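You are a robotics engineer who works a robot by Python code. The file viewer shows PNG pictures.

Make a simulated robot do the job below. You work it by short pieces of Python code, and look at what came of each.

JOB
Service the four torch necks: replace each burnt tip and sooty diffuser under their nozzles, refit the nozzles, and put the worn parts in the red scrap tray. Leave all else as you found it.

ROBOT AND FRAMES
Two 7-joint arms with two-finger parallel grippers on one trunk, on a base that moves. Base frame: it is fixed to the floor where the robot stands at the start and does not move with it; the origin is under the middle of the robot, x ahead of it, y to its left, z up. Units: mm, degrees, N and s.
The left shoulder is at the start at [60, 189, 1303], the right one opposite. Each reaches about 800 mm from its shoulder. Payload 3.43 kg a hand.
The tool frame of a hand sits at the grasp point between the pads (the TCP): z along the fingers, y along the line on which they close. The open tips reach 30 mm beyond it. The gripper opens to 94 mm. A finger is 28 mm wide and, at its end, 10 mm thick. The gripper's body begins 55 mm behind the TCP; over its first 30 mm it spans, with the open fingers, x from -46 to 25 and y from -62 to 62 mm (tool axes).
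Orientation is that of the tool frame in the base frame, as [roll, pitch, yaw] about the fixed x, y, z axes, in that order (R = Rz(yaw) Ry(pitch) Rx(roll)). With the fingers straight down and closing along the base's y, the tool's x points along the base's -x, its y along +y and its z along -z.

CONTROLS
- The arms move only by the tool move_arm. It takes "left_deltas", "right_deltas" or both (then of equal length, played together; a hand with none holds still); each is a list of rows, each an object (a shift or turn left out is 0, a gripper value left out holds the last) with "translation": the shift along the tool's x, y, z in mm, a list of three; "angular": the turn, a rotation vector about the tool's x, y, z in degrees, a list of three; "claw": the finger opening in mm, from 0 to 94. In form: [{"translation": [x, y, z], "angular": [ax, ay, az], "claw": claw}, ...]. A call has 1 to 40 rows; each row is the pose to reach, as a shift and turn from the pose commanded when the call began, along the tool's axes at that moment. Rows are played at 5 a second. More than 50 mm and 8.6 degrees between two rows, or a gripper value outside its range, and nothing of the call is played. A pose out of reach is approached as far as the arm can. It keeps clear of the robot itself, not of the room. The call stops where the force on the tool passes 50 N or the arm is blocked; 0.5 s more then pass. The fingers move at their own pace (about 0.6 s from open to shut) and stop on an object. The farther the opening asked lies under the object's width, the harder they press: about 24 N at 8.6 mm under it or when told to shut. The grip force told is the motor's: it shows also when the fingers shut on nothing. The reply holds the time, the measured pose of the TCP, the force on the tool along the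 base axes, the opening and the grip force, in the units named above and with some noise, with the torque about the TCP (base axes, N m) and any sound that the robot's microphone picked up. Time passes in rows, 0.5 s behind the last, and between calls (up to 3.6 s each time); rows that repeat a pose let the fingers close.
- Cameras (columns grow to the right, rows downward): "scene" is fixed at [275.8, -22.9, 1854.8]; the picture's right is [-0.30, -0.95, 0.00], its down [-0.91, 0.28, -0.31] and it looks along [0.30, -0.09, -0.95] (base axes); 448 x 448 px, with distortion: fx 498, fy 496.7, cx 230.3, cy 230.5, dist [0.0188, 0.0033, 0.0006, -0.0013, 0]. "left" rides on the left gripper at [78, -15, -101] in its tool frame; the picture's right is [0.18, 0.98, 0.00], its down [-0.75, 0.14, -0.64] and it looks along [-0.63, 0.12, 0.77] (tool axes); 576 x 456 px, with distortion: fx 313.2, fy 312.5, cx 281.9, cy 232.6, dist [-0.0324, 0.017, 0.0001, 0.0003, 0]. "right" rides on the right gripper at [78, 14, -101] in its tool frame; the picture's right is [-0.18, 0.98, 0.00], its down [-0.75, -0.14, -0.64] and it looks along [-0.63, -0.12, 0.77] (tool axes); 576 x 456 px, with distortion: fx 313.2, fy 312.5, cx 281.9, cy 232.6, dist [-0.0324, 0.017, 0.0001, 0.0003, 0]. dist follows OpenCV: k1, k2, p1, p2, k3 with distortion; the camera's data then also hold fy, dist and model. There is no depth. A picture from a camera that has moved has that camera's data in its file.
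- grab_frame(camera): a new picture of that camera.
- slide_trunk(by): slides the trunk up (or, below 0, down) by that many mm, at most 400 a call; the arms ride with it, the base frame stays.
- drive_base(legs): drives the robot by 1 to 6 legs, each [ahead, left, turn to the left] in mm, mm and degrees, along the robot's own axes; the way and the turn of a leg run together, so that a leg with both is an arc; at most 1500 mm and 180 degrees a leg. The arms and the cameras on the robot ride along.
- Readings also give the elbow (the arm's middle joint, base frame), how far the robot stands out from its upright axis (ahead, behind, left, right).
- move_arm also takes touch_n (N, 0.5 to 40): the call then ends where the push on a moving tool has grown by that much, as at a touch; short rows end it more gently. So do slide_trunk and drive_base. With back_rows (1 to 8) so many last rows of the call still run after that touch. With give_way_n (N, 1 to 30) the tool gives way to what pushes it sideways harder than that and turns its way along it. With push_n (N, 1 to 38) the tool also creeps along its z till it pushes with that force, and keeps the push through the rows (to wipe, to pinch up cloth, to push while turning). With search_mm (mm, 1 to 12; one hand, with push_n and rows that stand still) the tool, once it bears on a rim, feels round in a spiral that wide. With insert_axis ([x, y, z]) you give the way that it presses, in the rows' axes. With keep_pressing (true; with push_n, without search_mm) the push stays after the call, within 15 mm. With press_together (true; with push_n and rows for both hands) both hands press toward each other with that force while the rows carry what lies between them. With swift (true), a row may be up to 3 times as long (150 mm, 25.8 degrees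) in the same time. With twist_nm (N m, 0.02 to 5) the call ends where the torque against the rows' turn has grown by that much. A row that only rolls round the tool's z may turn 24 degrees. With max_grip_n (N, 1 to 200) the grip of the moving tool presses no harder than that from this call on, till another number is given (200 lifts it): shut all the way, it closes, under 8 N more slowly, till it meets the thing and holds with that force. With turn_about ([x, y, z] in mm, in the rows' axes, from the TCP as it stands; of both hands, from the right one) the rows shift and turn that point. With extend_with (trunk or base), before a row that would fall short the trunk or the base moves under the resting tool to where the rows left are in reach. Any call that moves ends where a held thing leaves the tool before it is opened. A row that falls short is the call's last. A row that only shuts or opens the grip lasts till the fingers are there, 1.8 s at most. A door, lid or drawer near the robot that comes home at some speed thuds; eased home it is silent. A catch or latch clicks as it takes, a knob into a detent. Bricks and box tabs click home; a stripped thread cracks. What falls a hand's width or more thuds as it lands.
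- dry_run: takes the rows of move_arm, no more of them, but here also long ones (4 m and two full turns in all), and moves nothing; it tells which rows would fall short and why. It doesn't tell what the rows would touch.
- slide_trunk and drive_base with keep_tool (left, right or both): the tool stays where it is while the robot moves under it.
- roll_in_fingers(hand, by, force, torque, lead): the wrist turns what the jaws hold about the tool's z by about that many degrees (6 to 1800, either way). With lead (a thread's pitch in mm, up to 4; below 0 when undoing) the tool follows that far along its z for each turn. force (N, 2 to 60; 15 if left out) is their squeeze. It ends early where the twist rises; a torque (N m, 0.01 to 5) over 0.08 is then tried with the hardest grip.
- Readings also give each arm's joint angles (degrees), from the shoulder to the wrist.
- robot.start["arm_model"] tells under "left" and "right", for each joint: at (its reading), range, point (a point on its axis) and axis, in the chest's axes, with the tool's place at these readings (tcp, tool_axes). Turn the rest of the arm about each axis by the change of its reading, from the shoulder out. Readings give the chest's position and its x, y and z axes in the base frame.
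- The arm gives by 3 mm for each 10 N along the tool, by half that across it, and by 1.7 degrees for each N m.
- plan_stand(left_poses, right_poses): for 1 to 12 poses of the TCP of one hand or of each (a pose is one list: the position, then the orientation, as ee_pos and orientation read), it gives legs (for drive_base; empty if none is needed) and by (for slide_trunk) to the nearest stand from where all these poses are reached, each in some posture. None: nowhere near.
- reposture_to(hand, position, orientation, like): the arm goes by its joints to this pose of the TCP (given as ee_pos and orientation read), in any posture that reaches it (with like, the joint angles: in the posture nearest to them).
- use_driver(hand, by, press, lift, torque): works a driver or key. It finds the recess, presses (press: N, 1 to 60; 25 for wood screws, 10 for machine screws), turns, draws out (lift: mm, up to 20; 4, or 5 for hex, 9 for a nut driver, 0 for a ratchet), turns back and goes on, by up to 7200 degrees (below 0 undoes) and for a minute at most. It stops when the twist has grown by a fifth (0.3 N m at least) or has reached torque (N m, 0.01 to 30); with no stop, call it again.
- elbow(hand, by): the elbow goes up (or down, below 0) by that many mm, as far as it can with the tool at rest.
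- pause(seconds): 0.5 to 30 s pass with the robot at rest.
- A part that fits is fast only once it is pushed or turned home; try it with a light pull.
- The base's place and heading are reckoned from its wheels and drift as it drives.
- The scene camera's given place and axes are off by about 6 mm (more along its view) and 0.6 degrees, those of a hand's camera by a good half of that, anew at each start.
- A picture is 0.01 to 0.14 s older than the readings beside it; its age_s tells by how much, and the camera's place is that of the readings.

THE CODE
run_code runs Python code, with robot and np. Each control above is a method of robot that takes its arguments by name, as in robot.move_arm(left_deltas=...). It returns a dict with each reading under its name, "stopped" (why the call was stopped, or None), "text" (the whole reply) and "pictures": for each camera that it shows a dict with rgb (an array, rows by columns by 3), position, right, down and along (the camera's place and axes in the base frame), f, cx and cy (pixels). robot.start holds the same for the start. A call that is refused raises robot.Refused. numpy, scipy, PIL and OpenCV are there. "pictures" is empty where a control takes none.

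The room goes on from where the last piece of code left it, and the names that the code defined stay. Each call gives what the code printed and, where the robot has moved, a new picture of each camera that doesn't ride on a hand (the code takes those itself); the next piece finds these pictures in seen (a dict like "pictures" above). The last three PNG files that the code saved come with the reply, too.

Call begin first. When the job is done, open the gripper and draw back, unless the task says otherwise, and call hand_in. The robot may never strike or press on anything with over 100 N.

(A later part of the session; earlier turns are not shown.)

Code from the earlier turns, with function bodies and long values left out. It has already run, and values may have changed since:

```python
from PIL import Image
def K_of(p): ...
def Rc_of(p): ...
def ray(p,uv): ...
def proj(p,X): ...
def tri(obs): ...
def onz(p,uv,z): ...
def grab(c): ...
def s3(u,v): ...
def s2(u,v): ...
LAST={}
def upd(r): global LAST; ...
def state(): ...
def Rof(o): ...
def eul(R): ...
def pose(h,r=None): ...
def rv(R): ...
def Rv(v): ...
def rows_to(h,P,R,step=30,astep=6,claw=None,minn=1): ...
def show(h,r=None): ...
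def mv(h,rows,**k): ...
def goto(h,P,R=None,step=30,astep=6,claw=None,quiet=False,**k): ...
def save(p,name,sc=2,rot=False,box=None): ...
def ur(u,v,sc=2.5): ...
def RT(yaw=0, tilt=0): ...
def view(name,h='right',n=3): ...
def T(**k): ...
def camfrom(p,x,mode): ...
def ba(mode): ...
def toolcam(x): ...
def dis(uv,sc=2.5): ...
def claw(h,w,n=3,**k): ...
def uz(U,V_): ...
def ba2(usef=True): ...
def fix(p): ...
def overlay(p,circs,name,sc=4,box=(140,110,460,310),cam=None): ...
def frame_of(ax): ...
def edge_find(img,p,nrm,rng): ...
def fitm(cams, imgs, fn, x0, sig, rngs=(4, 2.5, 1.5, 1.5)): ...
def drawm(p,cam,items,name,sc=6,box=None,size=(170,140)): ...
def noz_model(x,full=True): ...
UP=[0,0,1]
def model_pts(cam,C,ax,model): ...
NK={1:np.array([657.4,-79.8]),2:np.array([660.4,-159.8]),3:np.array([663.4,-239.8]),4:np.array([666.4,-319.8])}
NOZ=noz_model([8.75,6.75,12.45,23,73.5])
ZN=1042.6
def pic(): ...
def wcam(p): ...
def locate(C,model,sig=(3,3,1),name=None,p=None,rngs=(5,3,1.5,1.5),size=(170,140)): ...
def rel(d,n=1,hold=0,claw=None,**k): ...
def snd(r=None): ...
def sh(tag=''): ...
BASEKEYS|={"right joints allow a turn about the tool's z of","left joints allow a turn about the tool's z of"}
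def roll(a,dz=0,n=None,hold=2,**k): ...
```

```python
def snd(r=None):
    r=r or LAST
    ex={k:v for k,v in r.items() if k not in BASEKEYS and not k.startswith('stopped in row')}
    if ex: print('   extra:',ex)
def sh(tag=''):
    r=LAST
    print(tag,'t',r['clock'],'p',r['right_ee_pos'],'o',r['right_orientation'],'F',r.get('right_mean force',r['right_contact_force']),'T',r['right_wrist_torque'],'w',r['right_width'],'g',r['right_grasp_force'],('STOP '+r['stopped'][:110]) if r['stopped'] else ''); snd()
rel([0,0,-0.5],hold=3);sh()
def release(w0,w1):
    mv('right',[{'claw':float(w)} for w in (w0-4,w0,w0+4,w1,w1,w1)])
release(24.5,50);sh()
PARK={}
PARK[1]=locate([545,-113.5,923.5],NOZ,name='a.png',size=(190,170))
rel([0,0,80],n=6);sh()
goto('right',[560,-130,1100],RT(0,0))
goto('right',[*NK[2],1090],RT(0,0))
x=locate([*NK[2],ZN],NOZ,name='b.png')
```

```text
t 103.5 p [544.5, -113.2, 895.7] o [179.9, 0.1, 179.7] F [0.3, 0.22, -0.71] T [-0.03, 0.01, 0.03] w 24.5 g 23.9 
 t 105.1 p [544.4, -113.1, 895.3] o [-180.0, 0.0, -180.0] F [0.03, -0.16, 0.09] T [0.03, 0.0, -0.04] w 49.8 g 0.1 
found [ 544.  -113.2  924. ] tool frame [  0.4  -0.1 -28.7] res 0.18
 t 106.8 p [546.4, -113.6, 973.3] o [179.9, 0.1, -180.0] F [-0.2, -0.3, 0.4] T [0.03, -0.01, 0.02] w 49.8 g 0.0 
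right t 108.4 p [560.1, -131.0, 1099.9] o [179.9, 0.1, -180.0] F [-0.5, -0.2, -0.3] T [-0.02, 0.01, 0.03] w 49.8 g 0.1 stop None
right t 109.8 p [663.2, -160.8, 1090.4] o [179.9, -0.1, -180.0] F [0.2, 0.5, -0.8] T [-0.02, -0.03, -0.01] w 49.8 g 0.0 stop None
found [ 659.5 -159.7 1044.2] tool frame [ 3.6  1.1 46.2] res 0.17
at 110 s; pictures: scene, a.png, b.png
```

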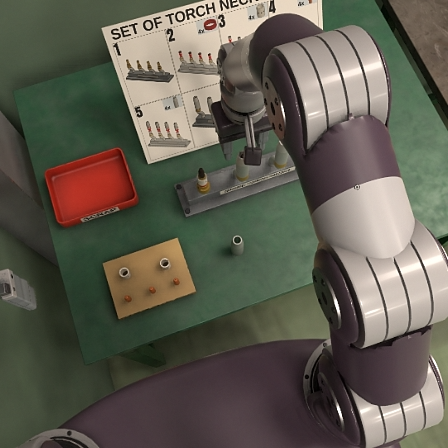

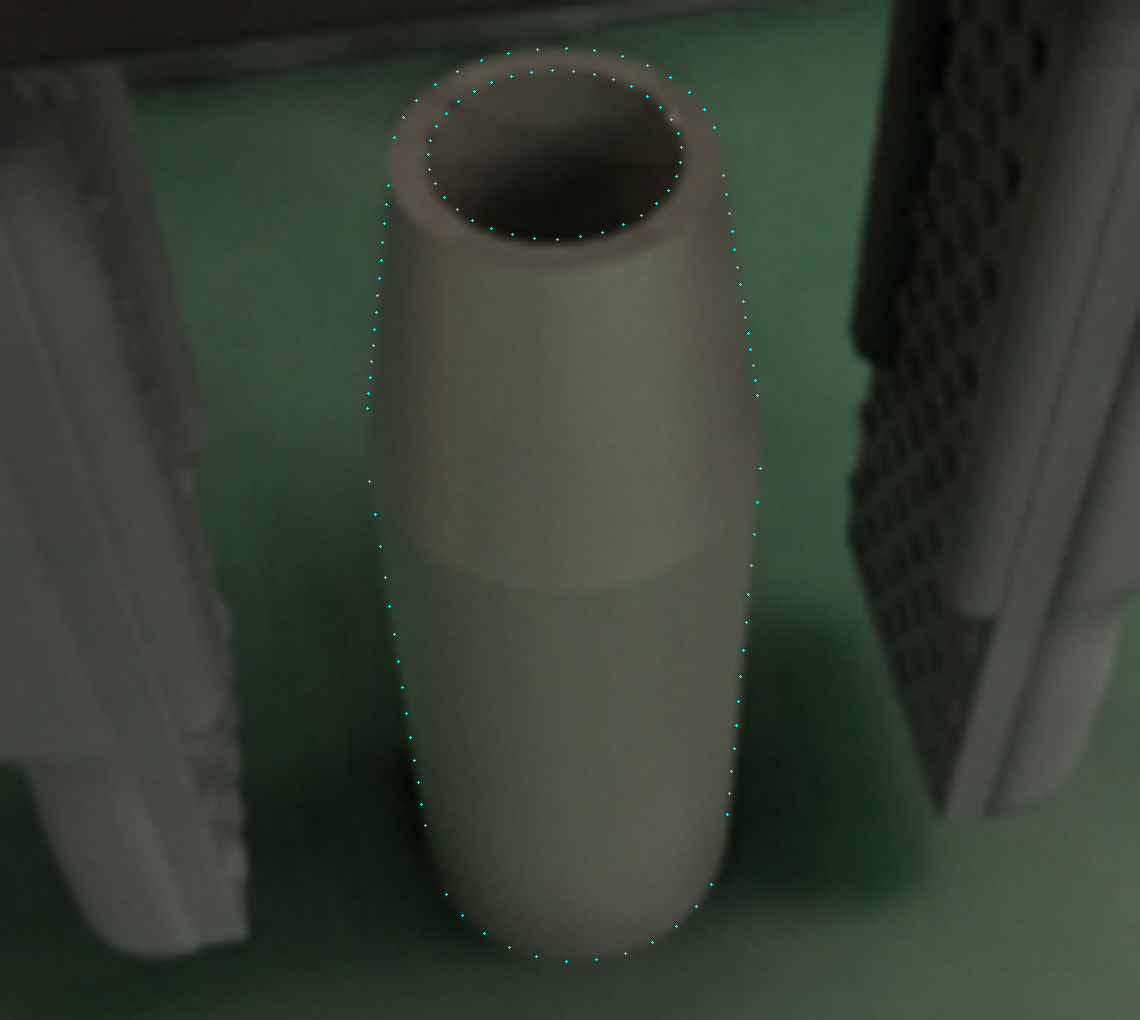

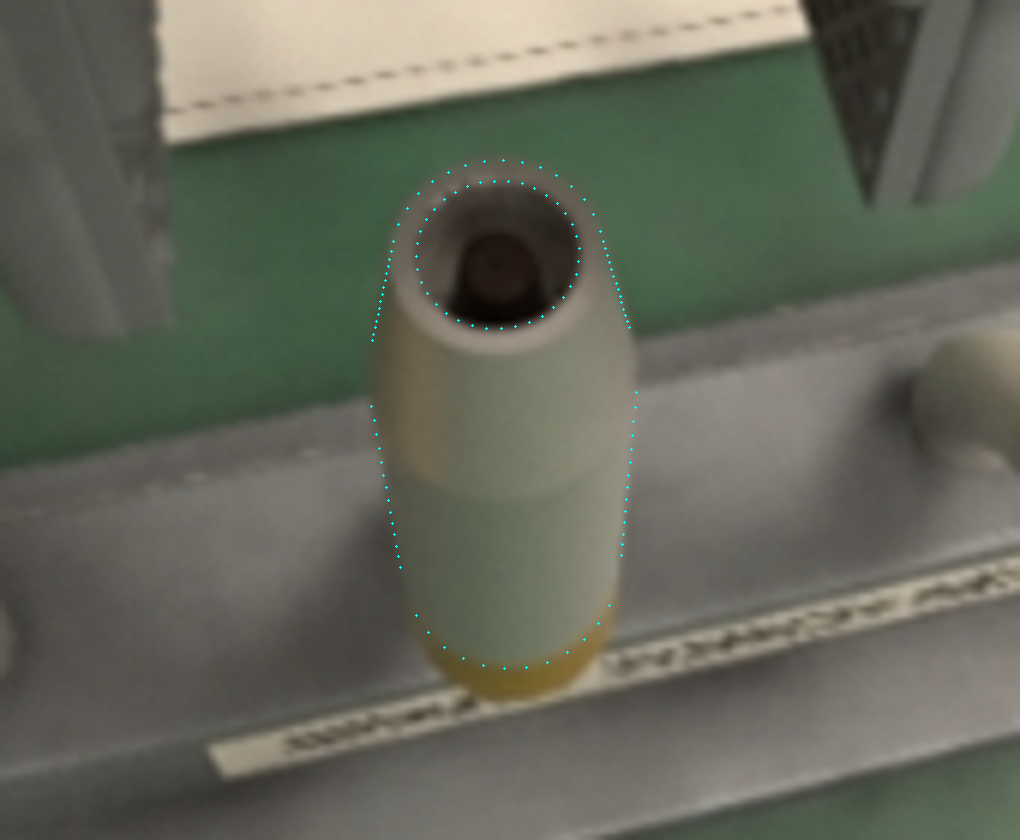

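```python
def around_nozzle(top,name=None):
    x=locate(top,NOZ)
    p,_=pose('right')
    rel([x[0]-p[0],x[1]-p[1],x[2]-29-p[2]],n=5,hold=1,touch_n=5);sh('down')
    assert not LAST['stopped']
    for i in range(2):
        x=locate(x,NOZ,name=name,size=(190,170))
        p,_=pose('right'); d=x[:2]-p[:2]
        if np.linalg.norm(d)<0.6: break
        assert np.linalg.norm(d)<4
        rel([*d,0],hold=2)
    return x
def relax(th=1.5):
    F=np.array(LAST.get('right_mean force',LAST['right_contact_force']))
    if np.linalg.norm(F[:2])>th: rel([F[0]*.15,F[1]*.15,0],hold=3);sh('relax')
def pull_nozzle():
    claw('right',0,5);sh('grip');relax()
    z0=pose('right')[0][2]
    for a in (-8,-8,-8,8,8,8):
        roll(a,dz=-2.3,n=2,hold=2);sh('pull')
        assert not LAST['stopped'] and LAST['right_contact_force'][2]>-22
    assert pose('right')[0][2]-z0>10.5
    relax()
    rel([0,0,12],n=4,hold=1);sh()
    rel([0,0,25],n=6,hold=1);sh()
    rel([0,0,52],n=8,hold=1);sh()
def park_nozzle(k,xy):
    goto('right',[xy[0]+15,xy[1],1112],RT(0,0))
    goto('right',[*xy,910],RT(0,0))
    rel([0,0,-20],n=14,touch_n=2.5);sh('touch')
    assert LAST['stopped']
    rel([0,0,-0.5],hold=2);sh()
    release(24.5,50)
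    p,_=pose('right')
    PARK[k]=locate([p[0],p[1],924],NOZ)
    rel([0,0,80],n=6)
    goto('right',[xy[0]+15,xy[1],1100],RT(0,0))
SEAT={1:np.array([656.5,-79.4,1043.4])}
SEAT[2]=around_nozzle([*NK[2],ZN+1])
pull_nozzle()
save(pic(),'a.png',2.5,True)
```

```text
found [ 659.5 -159.7 1044.2] tool frame [ 3.6  1.1 46.2] res 0.18
down t 113.2 p [658.5, -158.5, 1016.8] o [179.9, 0.0, -180.0] F [0.4, -0.2, -0.3] T [-0.01, 0.03, 0.02] w 49.8 g 0.1 
found [ 660.1 -160.1 1043.6] tool frame [ -1.6  -1.5 -26.8] res 0.25
found [ 660.2 -159.2 1043.1] tool frame [ -1.2  -0.4 -26.8] res 0.24
grip t 116.0 p [660.5, -159.4, 1015.7] o [-180.0, 0.0, -180.0] F [-0.51, -0.95, -0.04] T [-0.03, -0.03, -0.03] w 24.7 g 24.0 
pull t 116.9 p [660.1, -160.1, 1016.4] o [179.9, -0.2, -172.4] F [0.28, 1.63, -4.74] T [0.04, -0.01, -0.08] w 24.7 g 24.3 
pull t 117.8 p [658.9, -160.8, 1017.4] o [-179.9, 0.0, -164.0] F [1.14, 2.08, -8.51] T [0.06, -0.05, -0.04] w 24.7 g 23.8 
pull t 118.8 p [660.5, -160.0, 1018.2] o [-179.9, 0.1, -155.9] F [2.7, 2.08, -11.42] T [0.02, -0.08, 0.0] w 24.7 g 24.5 
pull t 119.6 p [659.5, -159.9, 1024.8] o [179.9, 0.4, -163.8] F [-0.09, 1.41, -1.03] T [0.06, -0.03, 0.02] w 24.7 g 23.8 
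   extra: {'heard': 'pop'}
pull t 120.6 p [659.7, -159.0, 1027.0] o [-180.0, 0.2, -172.2] F [0.08, 0.58, -1.03] T [-0.03, -0.01, 0.01] w 24.7 g 24.1 
pull t 121.5 p [659.6, -161.1, 1029.8] o [180.0, 0.1, -179.7] F [0.08, 0.03, -1.32] T [0.02, -0.02, 0.01] w 24.7 g 24.1 
 t 122.7 p [659.6, -160.0, 1042.7] o [-179.9, -0.1, 179.8] F [0.4, 0.0, -1.3] T [0.02, -0.01, -0.01] w 24.7 g 24.1 
 t 124.3 p [660.3, -160.8, 1066.3] o [-179.9, 0.0, 179.8] F [0.2, -0.1, -0.5] T [0.01, 0.02, -0.01] w 24.7 g 23.9 
 t 126.4 p [659.2, -159.8, 1119.5] o [-179.9, -0.1, 179.8] F [-0.2, 0.1, -1.3] T [0.0, 0.01, 0.0] w 24.7 g 23.3
at 126 s; pictures: scene, a.png
```

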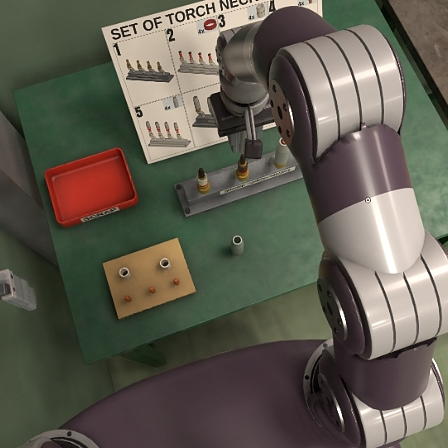

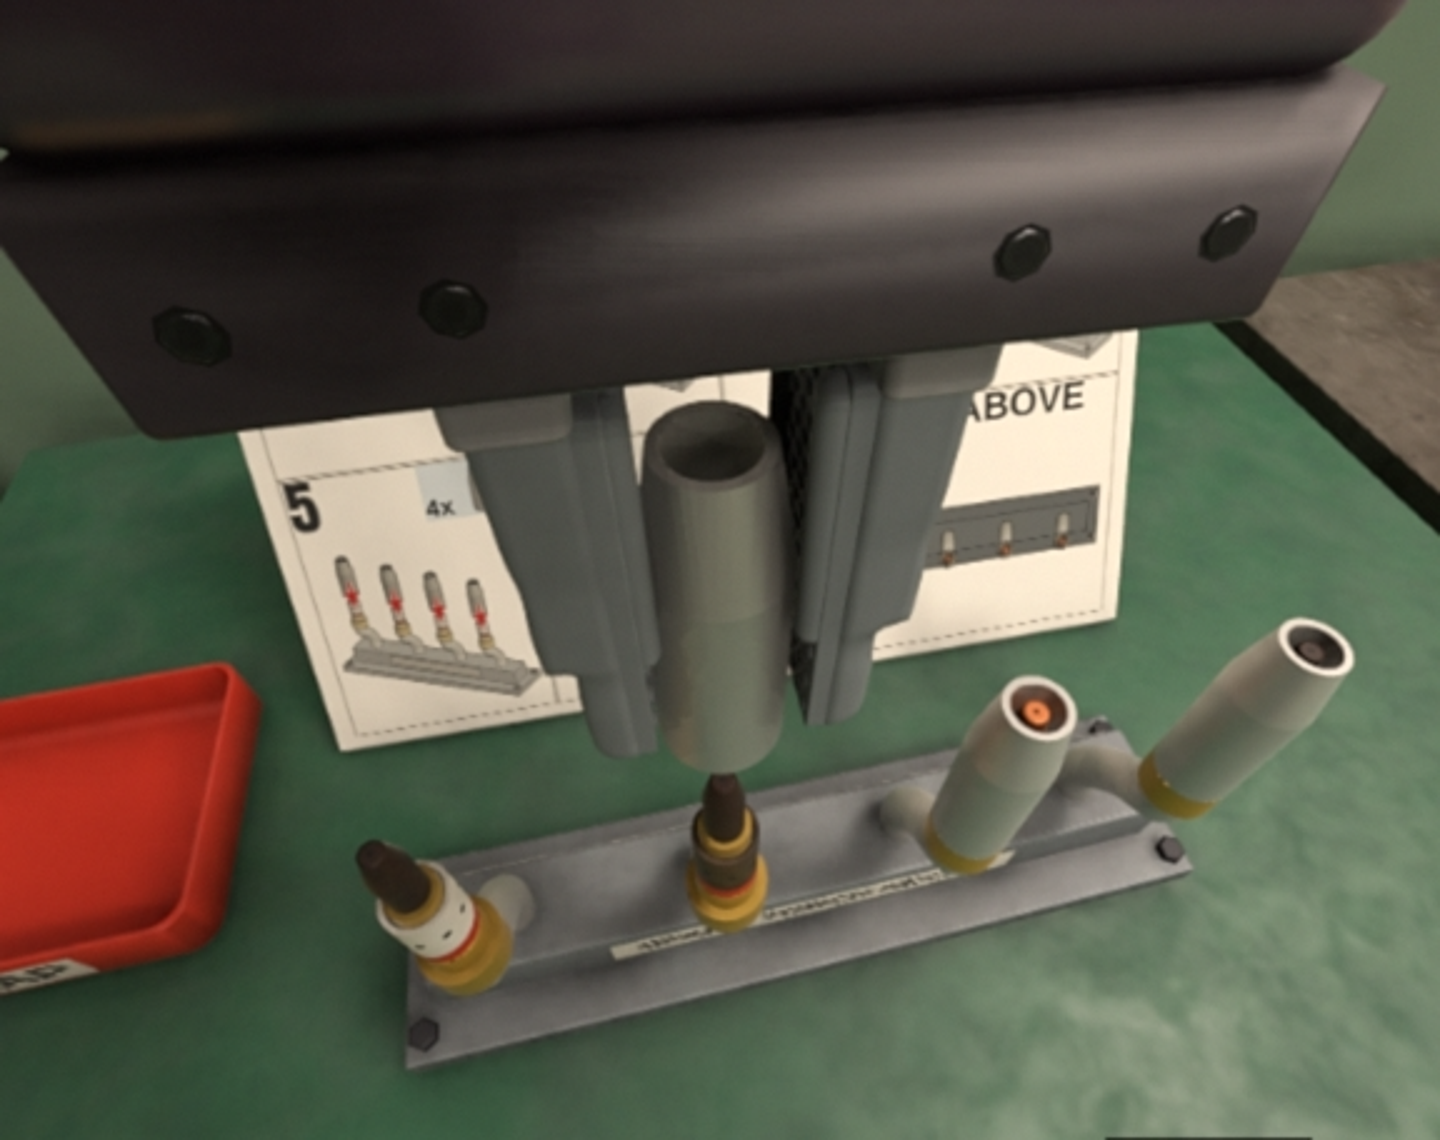

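```python
park_nozzle(2,(547,-195))
goto('right',[*NK[3],1090],RT(0,0))
SEAT[3]=around_nozzle([*NK[3],ZN+1])
pull_nozzle()
save(pic(),'a.png',2.5,True)
```

```text
right t 127.7 p [560.9, -195.0, 1111.6] o [180.0, 0.1, -179.7] F [0.7, -0.4, -0.5] T [0.02, -0.01, 0.02] w 24.7 g 24.5 stop None
right t 129.5 p [549.6, -196.3, 911.0] o [179.9, -0.1, 179.8] F [-0.4, -0.5, -1.7] T [-0.02, -0.03, -0.01] w 24.7 g 24.3 stop None
touch t 132.3 p [548.2, -196.1, 895.4] o [-180.0, -0.1, 179.8] F [0.2, 0.4, -0.7] T [-0.03, -0.01, -0.02] w 24.7 g 24.0 STOP stopped in row 12 (right hand): the force on the tool changed by as much as was asked; the commanded pose now 
 t 133.0 p [548.2, -196.0, 895.4] o [-180.0, -0.1, 179.8] F [-0.03, -0.14, -0.46] T [0.01, 0.03, -0.02] w 24.7 g 24.1 
found [ 548.  -196.7  923.9] tool frame [  0.1  -0.  -27.5] res 0.17
right t 137.8 p [561.4, -197.7, 1099.1] o [180.0, 0.2, -179.7] F [0.3, 0.2, 0.5] T [0.02, 0.01, 0.02] w 50.1 g 0.1 stop None
right t 139.2 p [663.9, -239.8, 1090.7] o [179.9, 0.0, 179.8] F [0.6, -0.2, -0.1] T [0.01, -0.02, 0.02] w 50.1 g 0.1 stop None
found [ 663.  -240.6 1044.4] tool frame [ 0.9 -0.8 46.3] res 0.28
down t 142.7 p [662.3, -240.3, 1015.0] o [179.9, 0.0, 179.8] F [0.2, -0.4, -0.1] T [0.02, 0.02, -0.02] w 50.1 g 0.0 
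found [ 663.  -239.5 1043.2] tool frame [ -0.7   0.8 -28.2] res 0.24
found [ 663.3 -239.7 1043.7] tool frame [  0.7  -0.2 -28.1] res 0.26
grip t 145.5 p [663.1, -240.7, 1015.7] o [179.9, 0.0, 179.8] F [0.1, 0.0, 0.02] T [0.05, -0.02, 0.08] w 24.6 g 24.4 
pull t 146.4 p [662.9, -240.8, 1016.0] o [179.9, 0.2, -172.3] F [0.44, -0.08, -4.79] T [-0.01, 0.05, -0.11] w 24.6 g 24.1 
pull t 147.3 p [662.9, -239.8, 1017.4] o [180.0, -0.3, -164.2] F [-1.24, -1.78, -9.44] T [-0.06, 0.05, -0.09] w 24.6 g 23.8 
pull t 148.2 p [662.8, -240.4, 1017.0] o [179.9, -0.1, -156.5] F [-1.52, -1.64, -11.52] T [-0.06, 0.11, -0.06] w 24.6 g 23.9 
pull t 149.1 p [664.2, -241.1, 1026.0] o [-179.8, -0.2, -164.2] F [-3.23, -2.26, 0.04] T [-0.05, 0.14, 0.0] w 24.6 g 24.3 
   extra: {'heard': 'pop'}
pull t 150.5 p [663.2, -239.4, 1027.1] o [179.8, -0.1, -172.5] F [-0.39, -0.24, -1.08] T [-0.02, 0.01, 0.02] w 24.6 g 24.6 
pull t 151.4 p [661.5, -239.4, 1030.1] o [179.8, -0.2, -179.8] F [-0.1, 0.06, -1.22] T [-0.01, -0.02, -0.01] w 24.6 g 24.3 
 t 152.6 p [662.3, -239.3, 1042.8] o [179.8, -0.2, -179.8] F [0.0, -0.1, -0.2] T [0.02, 0.01, 0.04] w 24.6 g 24.1 
 t 154.4 p [663.4, -239.4, 1066.3] o [179.8, -0.1, -179.8] F [-0.1, 0.8, 0.1] T [0.01, 0.0, 0.01] w 24.6 g 23.6 
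 t 156.5 p [663.2, -238.8, 1119.7] o [179.8, -0.2, -179.8] F [-0.4, 0.1, -1.4] T [-0.03, 0.01, 0.0] w 24.6 g 24.2
at 157 s; pictures: scene, a.png
```

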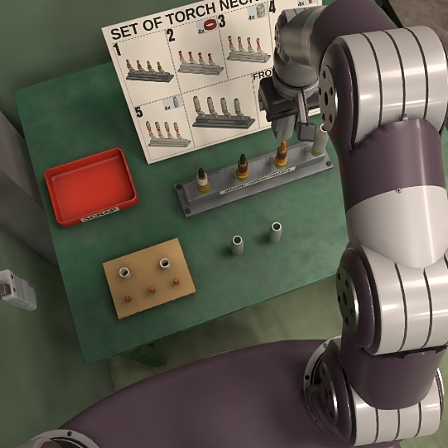

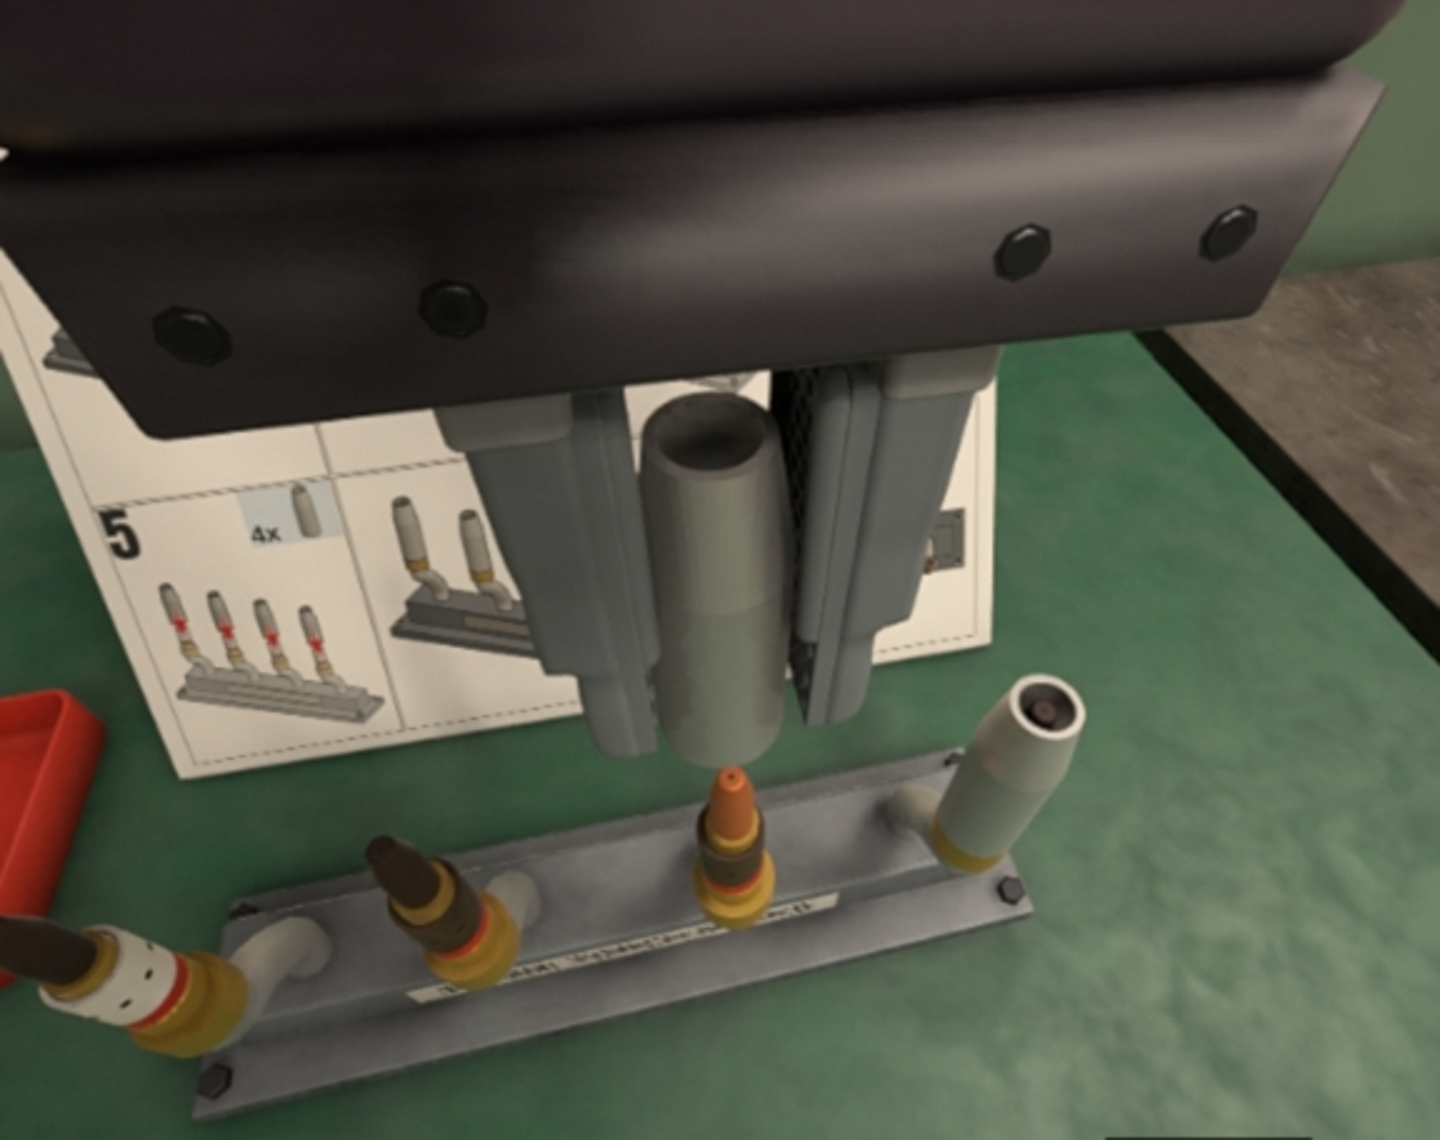

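```python
park_nozzle(3,(550,-275))
goto('right',[*NK[4],1090],RT(0,0))
SEAT[4]=around_nozzle([*NK[4],ZN+1])
pull_nozzle()
save(pic(),'a.png',2.5,True)
park_nozzle(4,(553,-355))
claw('right',94,3)
goto('right',[600,-200,1075],RT(0,8))
v=view('g1',n=1);save(v,'b.png',2.5,True)
```

```text
right t 157.9 p [564.7, -276.5, 1112.6] o [179.9, 0.2, 179.6] F [0.9, 0.2, -1.1] T [0.04, 0.0, 0.0] w 24.6 g 23.6 stop None
right t 159.8 p [550.3, -274.7, 907.6] o [-179.7, -0.1, -179.9] F [0.2, -0.6, -2.0] T [0.01, -0.01, 0.02] w 24.6 g 24.1 stop None
touch t 162.6 p [549.8, -275.7, 895.0] o [-179.7, -0.2, -179.9] F [-0.1, 0.3, -1.0] T [0.03, -0.02, -0.03] w 24.6 g 23.4 STOP stopped in row 12 (right hand): the force on the tool changed by as much as was asked; the commanded pose now 
 t 163.2 p [549.8, -275.7, 895.0] o [-179.7, -0.2, -179.9] F [-0.07, -0.28, -0.62] T [0.03, 0.01, -0.01] w 24.6 g 23.4 
found [ 549.7 -274.2  922. ] tool frame [ -0.7  -0.3 -27.9] res 0.22
right t 168.1 p [565.2, -275.7, 1100.2] o [179.9, -0.1, 180.0] F [0.1, 0.4, -0.6] T [0.01, -0.02, -0.03] w 50.0 g 0.1 stop None
right t 169.4 p [666.3, -319.7, 1088.6] o [179.7, -0.3, -180.0] F [0.5, 0.3, -0.5] T [0.03, -0.01, 0.0] w 50.0 g 0.2 stop None
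found [ 666.3 -319.2 1042.7] tool frame [-0.3  0.3 45.9] res 0.31
down t 172.8 p [668.3, -320.7, 1014.0] o [179.9, 0.2, 180.0] F [-0.1, 0.0, -0.2] T [0.0, 0.0, 0.02] w 50.0 g 0.0 
found [ 667.  -320.8 1042. ] tool frame [  1.2  -0.  -28. ] res 0.24
found [ 667.2 -319.8 1042.6] tool frame [ -1.    0.7 -28.1] res 0.21
grip t 175.6 p [666.8, -320.2, 1014.7] o [179.9, 0.1, 180.0] F [-0.42, -0.77, 0.25] T [-0.03, 0.03, -0.06] w 24.5 g 24.1 
pull t 176.5 p [666.8, -320.1, 1014.9] o [-180.0, -0.1, -172.2] F [-1.25, -2.21, -4.63] T [-0.07, 0.01, -0.1] w 24.5 g 23.8 
pull t 177.5 p [665.8, -319.7, 1015.5] o [-180.0, 0.1, -164.1] F [-0.23, -1.38, -10.33] T [-0.08, 0.0, -0.06] w 24.5 g 23.9 
pull t 178.3 p [666.0, -320.7, 1017.7] o [179.9, -0.2, -156.3] F [1.08, -1.05, -11.79] T [-0.02, -0.05, -0.03] w 24.5 g 24.7 
pull t 179.2 p [666.3, -319.8, 1024.3] o [-179.5, 0.3, -164.2] F [0.22, -1.83, -0.57] T [-0.11, 0.03, 0.04] w 24.5 g 23.9 
   extra: {'heard': 'pop'}
pull t 180.1 p [666.6, -319.8, 1025.6] o [-179.7, 0.2, -171.9] F [1.15, -2.56, -1.18] T [-0.08, -0.04, -0.03] w 24.5 g 24.6 
pull t 181.0 p [666.5, -319.1, 1028.6] o [180.0, 0.2, -179.9] F [0.14, -1.14, -1.55] T [-0.02, 0.0, 0.02] w 24.5 g 24.1 
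 t 182.1 p [665.8, -318.9, 1040.2] o [179.9, 0.3, -179.9] F [0.1, -0.9, -1.6] T [-0.02, -0.01, 0.01] w 24.5 g 24.3 
 t 183.7 p [664.4, -319.5, 1066.2] o [179.9, 0.2, -179.9] F [-0.5, -0.5, -1.3] T [-0.02, -0.02, 0.0] w 24.5 g 24.2 
 t 185.6 p [665.6, -319.4, 1118.2] o [179.9, 0.2, -179.9] F [0.5, -0.5, -0.5] T [-0.01, 0.03, -0.02] w 24.5 g 24.9 
right t 187.4 p [569.4, -354.2, 1111.5] o [179.9, 0.1, 179.7] F [-0.1, 0.7, -1.4] T [-0.03, 0.02, -0.01] w 24.5 g 24.6 stop None
right t 189.2 p [550.1, -356.9, 909.0] o [-179.9, -0.2, 179.8] F [0.3, -0.1, -1.3] T [-0.01, -0.03, -0.05] w 24.5 g 24.9 stop None
touch t 192.3 p [551.6, -355.7, 894.7] o [-179.9, -0.2, 179.9] F [-0.6, 0.7, -0.6] T [0.02, -0.03, -0.02] w 24.5 g 24.2 STOP stopped in row 13 (right hand): the force on the tool changed by as much as was asked; the commanded pose now 
 t 192.9 p [551.6, -355.7, 894.7] o [-179.9, -0.2, 179.9] F [-0.39, 0.8, 0.35] T [0.0, -0.02, 0.0] w 24.5 g 24.6 
found [ 551.5 -355.7  923.3] tool frame [  0.3   0.3 -29. ] res 0.21
right t 198.1 p [567.9, -357.6, 1098.1] o [-179.9, 0.1, -179.8] F [-0.2, 0.0, 0.6] T [0.01, -0.02, -0.01] w 50.1 g 0.0 stop None
right t 201.8 p [598.9, -198.8, 1076.4] o [-179.9, 7.8, -179.8] F [0.5, 0.1, 0.0] T [0.02, -0.03, 0.03] w 94.1 g 0.1 stop None
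at 202 s; pictures: scene, a.png, b.png
```

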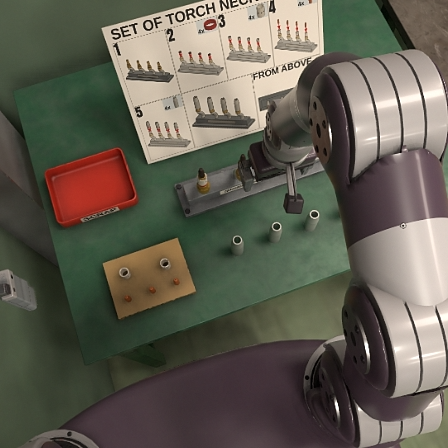

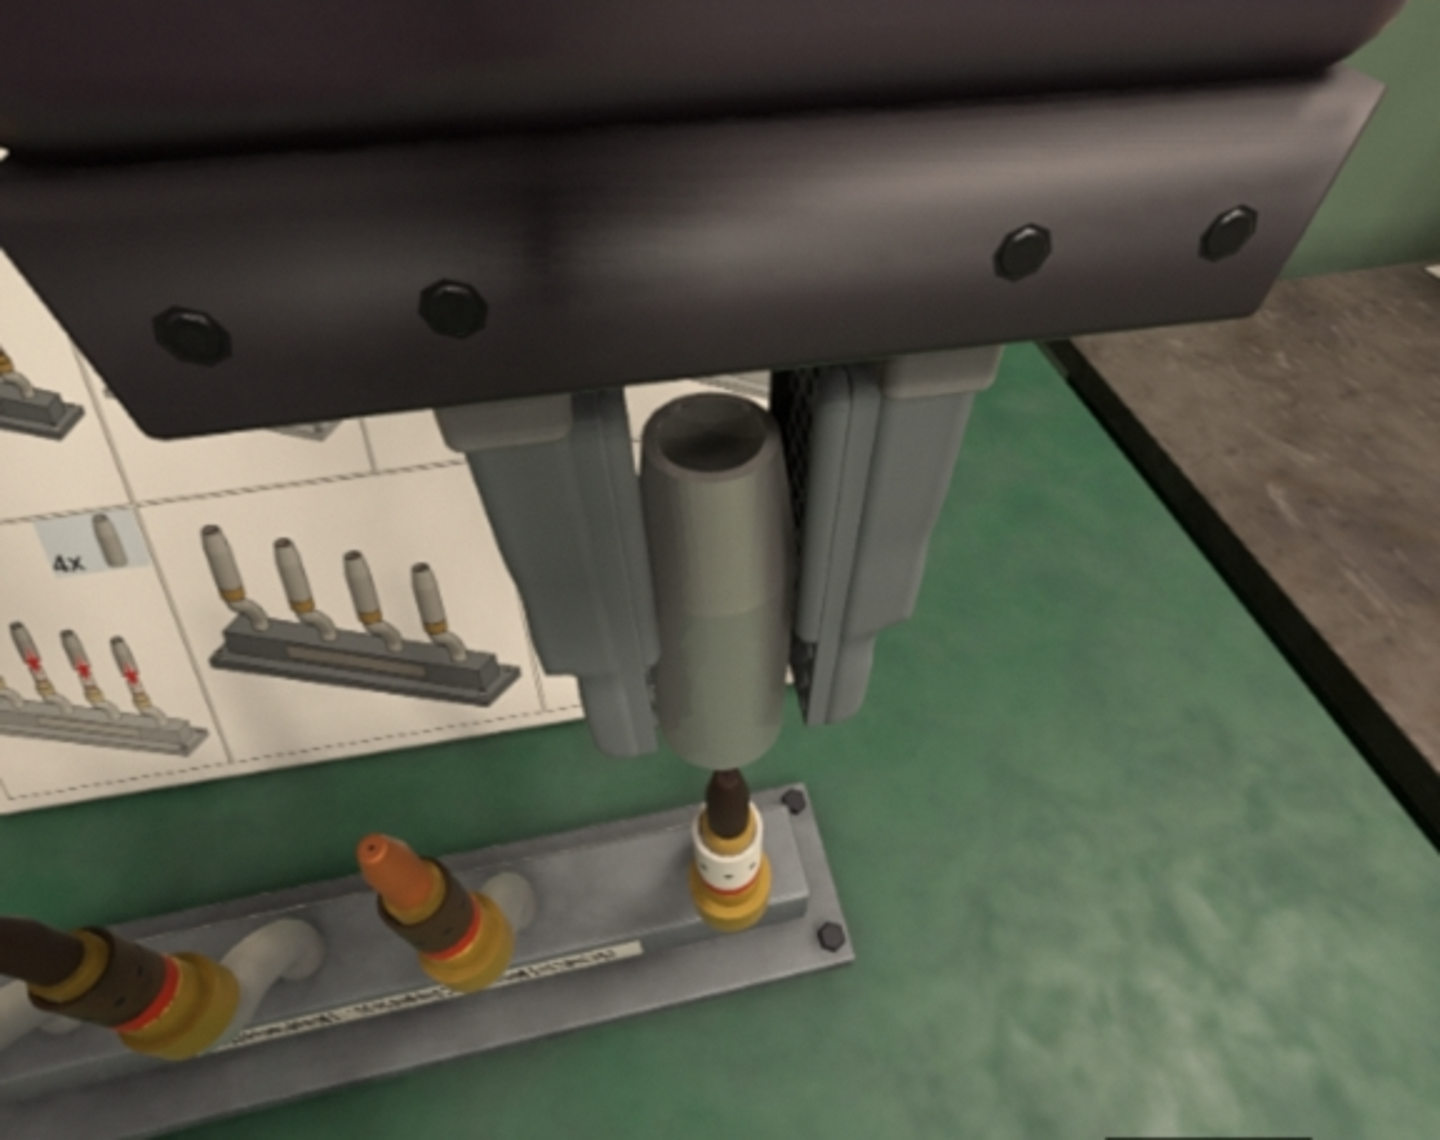

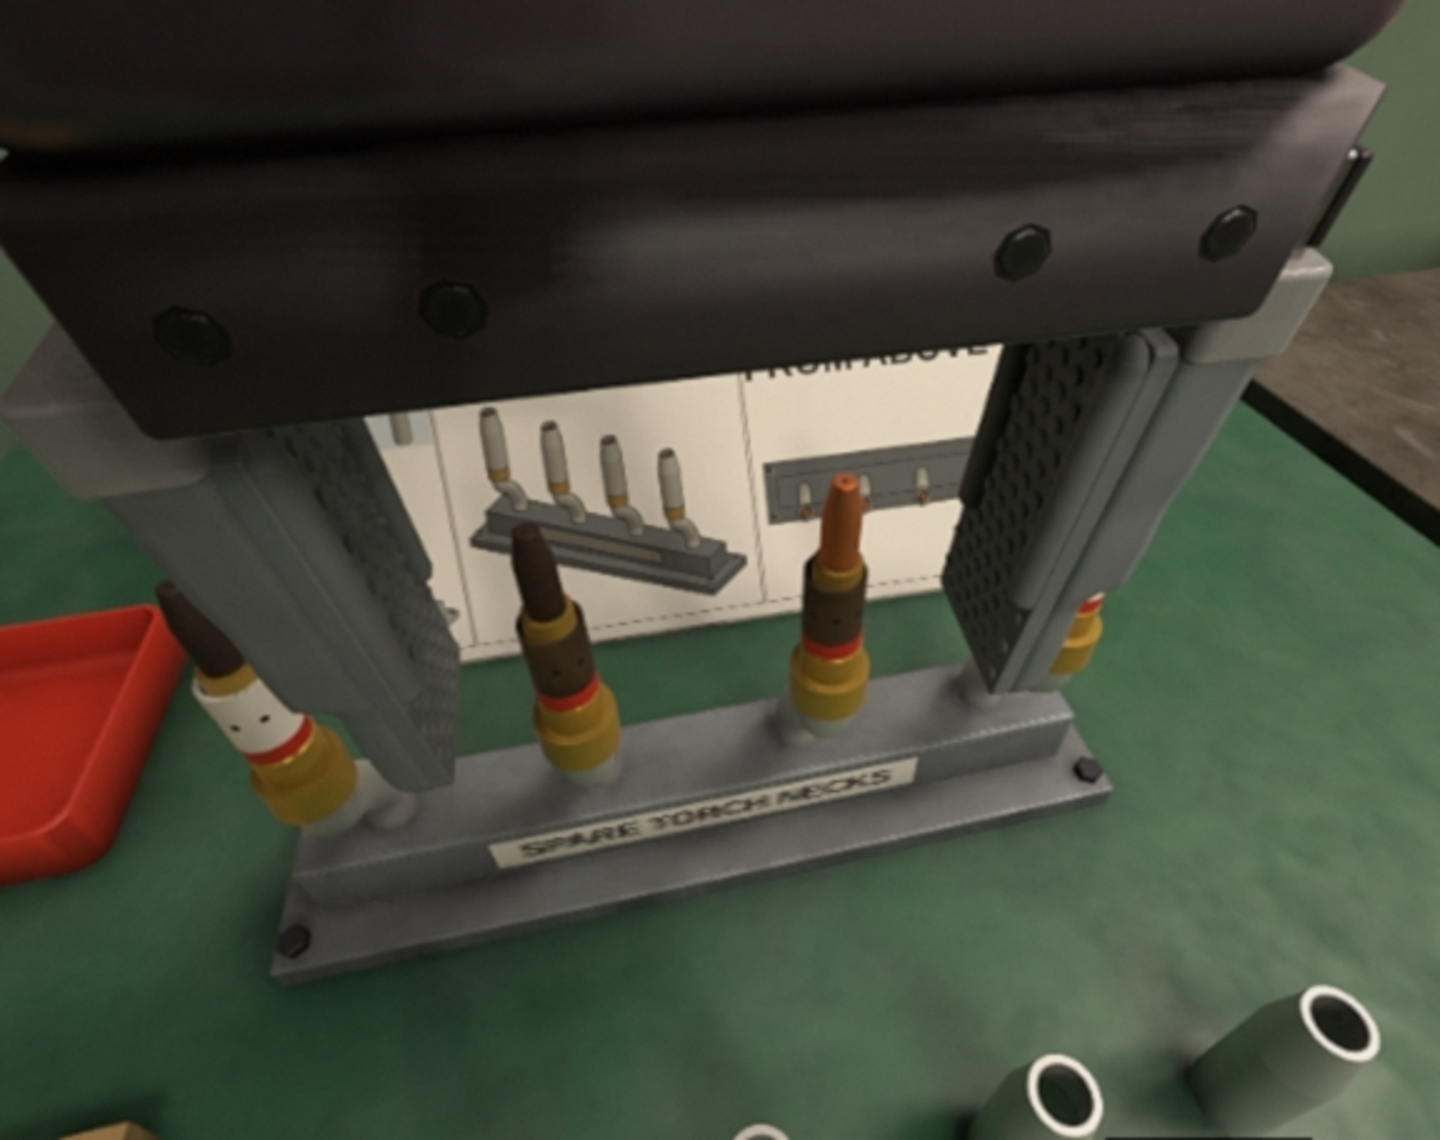

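```python
claw('right',50,3)
goto('right',[640,-239.8,1075],RT(0,0))
goto('right',[663.2,-239.8,1075],RT(0,0))
goto('right',[663.2,-239.8,1035],RT(0,0),touch_n=4)
C3=pic();save(C3,'a.png',6,True,box=(200,120,380,300))
goto('right',[663.2,-239.8,1035],RT(60,0),touch_n=4)
C3b=pic();save(C3b,'b.png',6,True,box=(200,120,380,300))
goto('right',[663.2,-239.8,1085],RT(60,0))
goto('right',[657,-79.8,1085],RT(0,0))
goto('right',[657,-79.8,1035],RT(0,0),touch_n=4)
C1=pic();save(C1,'c.png',6,True,box=(200,120,380,300))
```

```text
right t 205.3 p [639.7, -238.6, 1074.3] o [179.8, -0.1, 179.9] F [-0.6, -0.4, 0.0] T [0.0, 0.02, 0.01] w 50.0 g 0.0 stop None
right t 206.1 p [662.3, -241.3, 1075.8] o [179.9, 0.3, 179.9] F [-0.3, 0.0, -0.4] T [0.01, -0.03, 0.0] w 50.0 g 0.0 stop None
right t 208.3 p [664.4, -239.9, 1032.6] o [-179.5, 0.0, 179.9] F [0.0, -1.1, 0.0] T [0.01, -0.05, 0.0] w 50.0 g 0.0 stop None
right t 211.1 p [665.0, -238.3, 1037.0] o [179.8, 0.4, -119.6] F [0.0, -0.7, -0.4] T [0.02, 0.0, 0.03] w 50.0 g 0.0 stop None
right t 211.9 p [662.7, -239.7, 1084.3] o [179.9, -0.2, -120.2] F [1.1, 0.0, -0.5] T [-0.01, 0.02, -0.03] w 50.0 g 0.1 stop None
right t 214.7 p [659.6, -80.3, 1084.4] o [179.8, 0.0, 179.8] F [0.1, 0.1, 0.4] T [0.0, 0.0, -0.02] w 50.0 g 0.1 stop None
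right t 217.1 p [656.1, -81.6, 1036.5] o [-179.7, -0.2, -179.5] F [-0.4, 0.1, 0.6] T [0.01, 0.0, 0.01] w 50.0 g 0.1 stop None
at 217 s; pictures: scene, a.png, b.png, c.png
```

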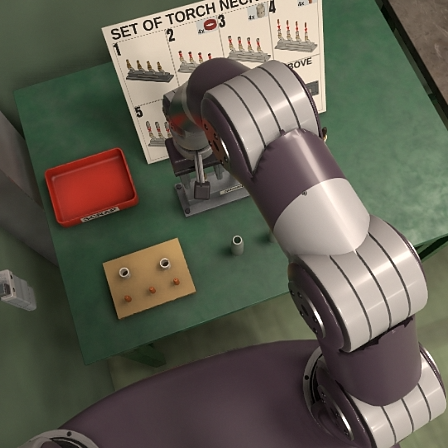

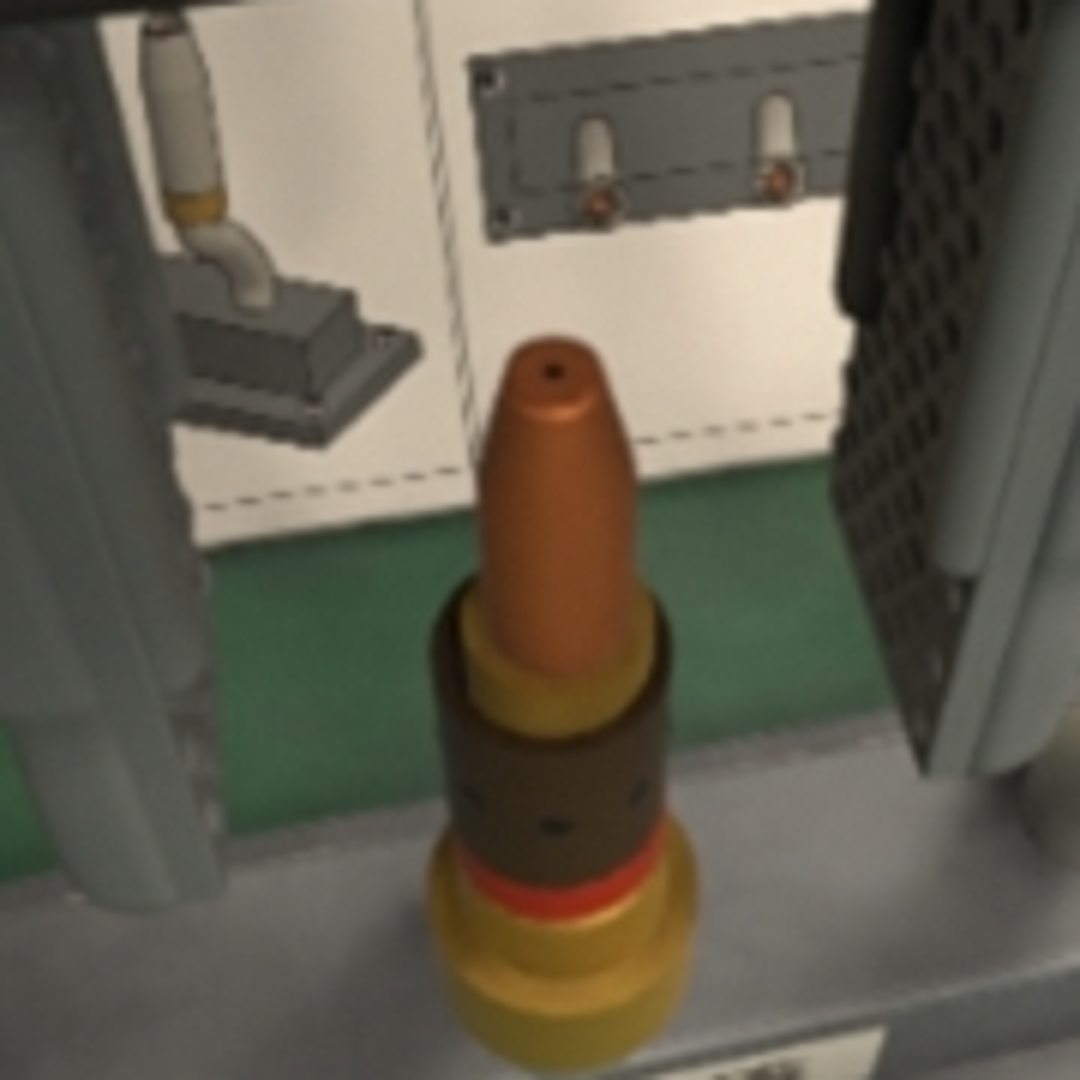

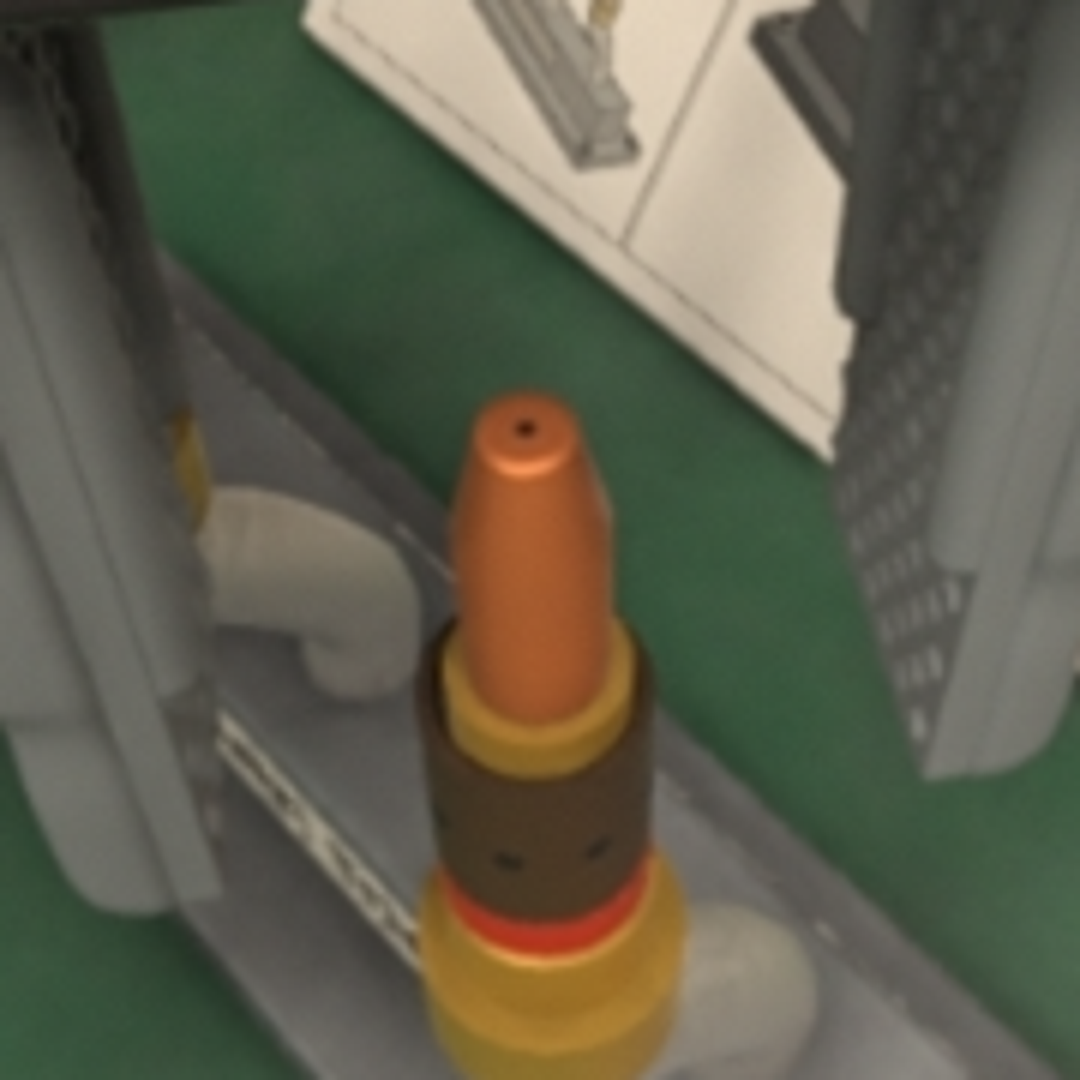

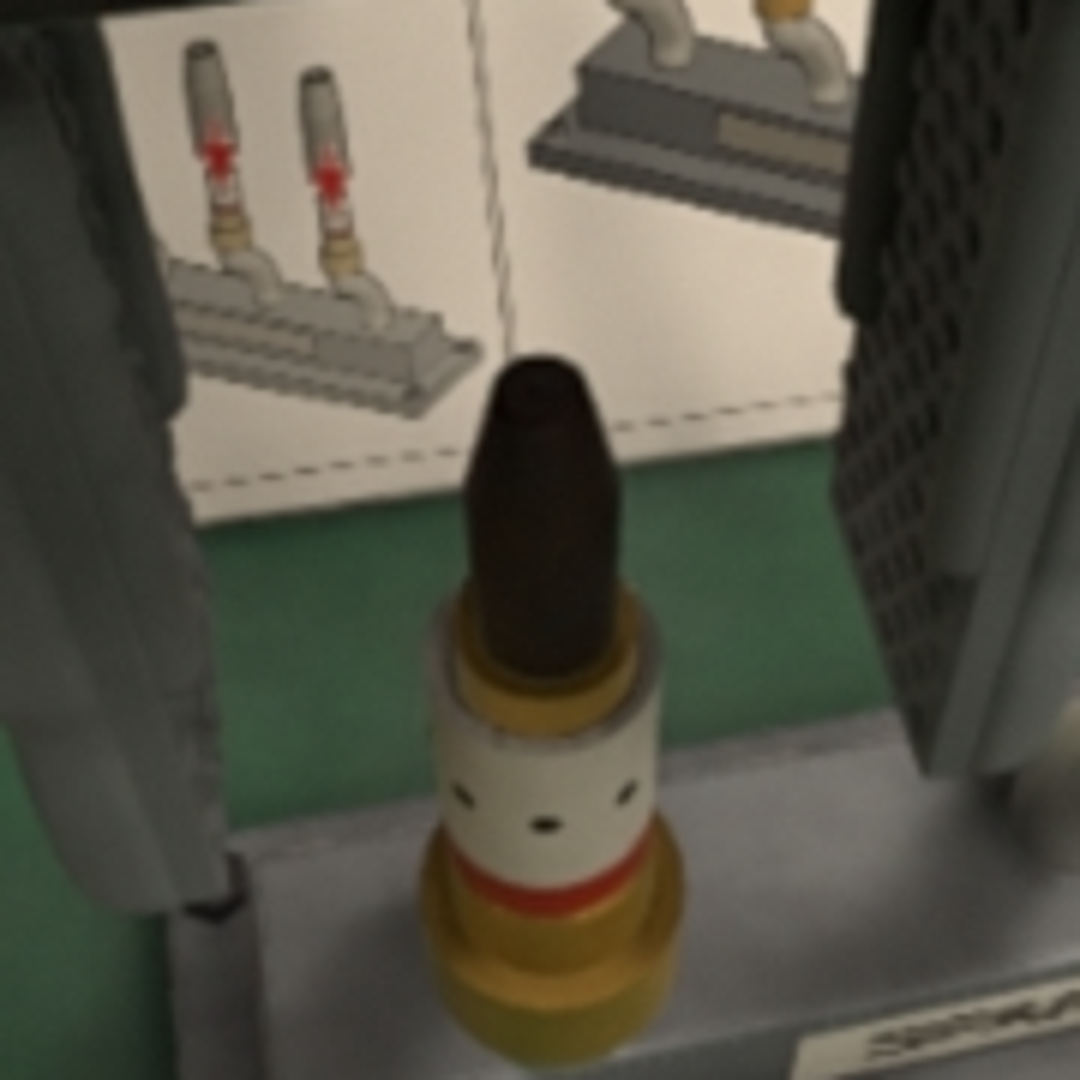

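```python
def stack_model(s,tip=True,dif=True):
    hs,hr,hd,hh,ht,Rs,Rr,Rd,Rh,Rt,rt,hb=s
    m=[('side',12.45,-hb+1,12.45,-1,(1,-1),8),('rim',12.45,-hb,-70,70),('rim',12.45,0,-110,110),('rim',Rr,hs,-65,65)]
    if dif: m+=[('rim',Rd,hr,-65,65),('side',Rd,hr+4,Rd,hd-1)]
    m+=[('rim',Rh,hh,75,115),('rim',Rh,hh,-115,-75)]
    if tip: m+=[('rim',Rt,hh,-70,70),('side',Rt,hh+7,Rt,ht-11),('side',Rt-(Rt-rt)*.15,ht-9*.85,Rt-(Rt-rt)*.85,ht-9*.15,(1,-1),6),('rim',rt,ht,110,250)]
    return m
s0=[10,16,38,43,71,9.5,9,9.25,7,5,3,14]
ims=[]
for p,xy in ((C3,NK[3]),(C3b,NK[3]),(C1,NK[1])):
    cam=wcam(p)
    fn=lambda x:(x[:3],UP,stack_model(x[3:]))
    x,e=fitm([cam],[p['rgb']],fn,[*xy,969.3,*s0],[1.5,1.5,1]+[2]*5+[.6]*6+[2])
    print(x.round(2).tolist(),e)
    ims.append(drawm(p,cam,[fn(x)],None,size=(80,160)))
def hcat(ims,name):
    W=sum(i.width for i in ims);o=Image.new('RGB',(W,max(i.height for i in ims)));x=0
    for i in ims:o.paste(i,(x,0));x+=i.width
    o.save(name)
hcat(ims,'a.png')
```

```text
[664.2, -240.51, 967.51, 12.12, 18.89, 38.0, 44.54, 71.81, 9.5, 9.08, 9.48, 7.16, 5.35, 3.08, 13.67] 0.19926869541282605
[662.8, -239.06, 968.65, 12.81, 13.23, 38.0, 44.58, 71.5, 9.5, 9.0, 9.15, 7.07, 5.48, 3.17, 13.45] 0.24093553645107668
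[657.95, -81.45, 967.39, 10.8, 18.08, 38.0, 42.0, 71.85, 9.5, 8.37, 9.18, 7.7, 5.41, 3.09, 13.81] 0.2641679776833842
at 217 s; pictures: a.png
```

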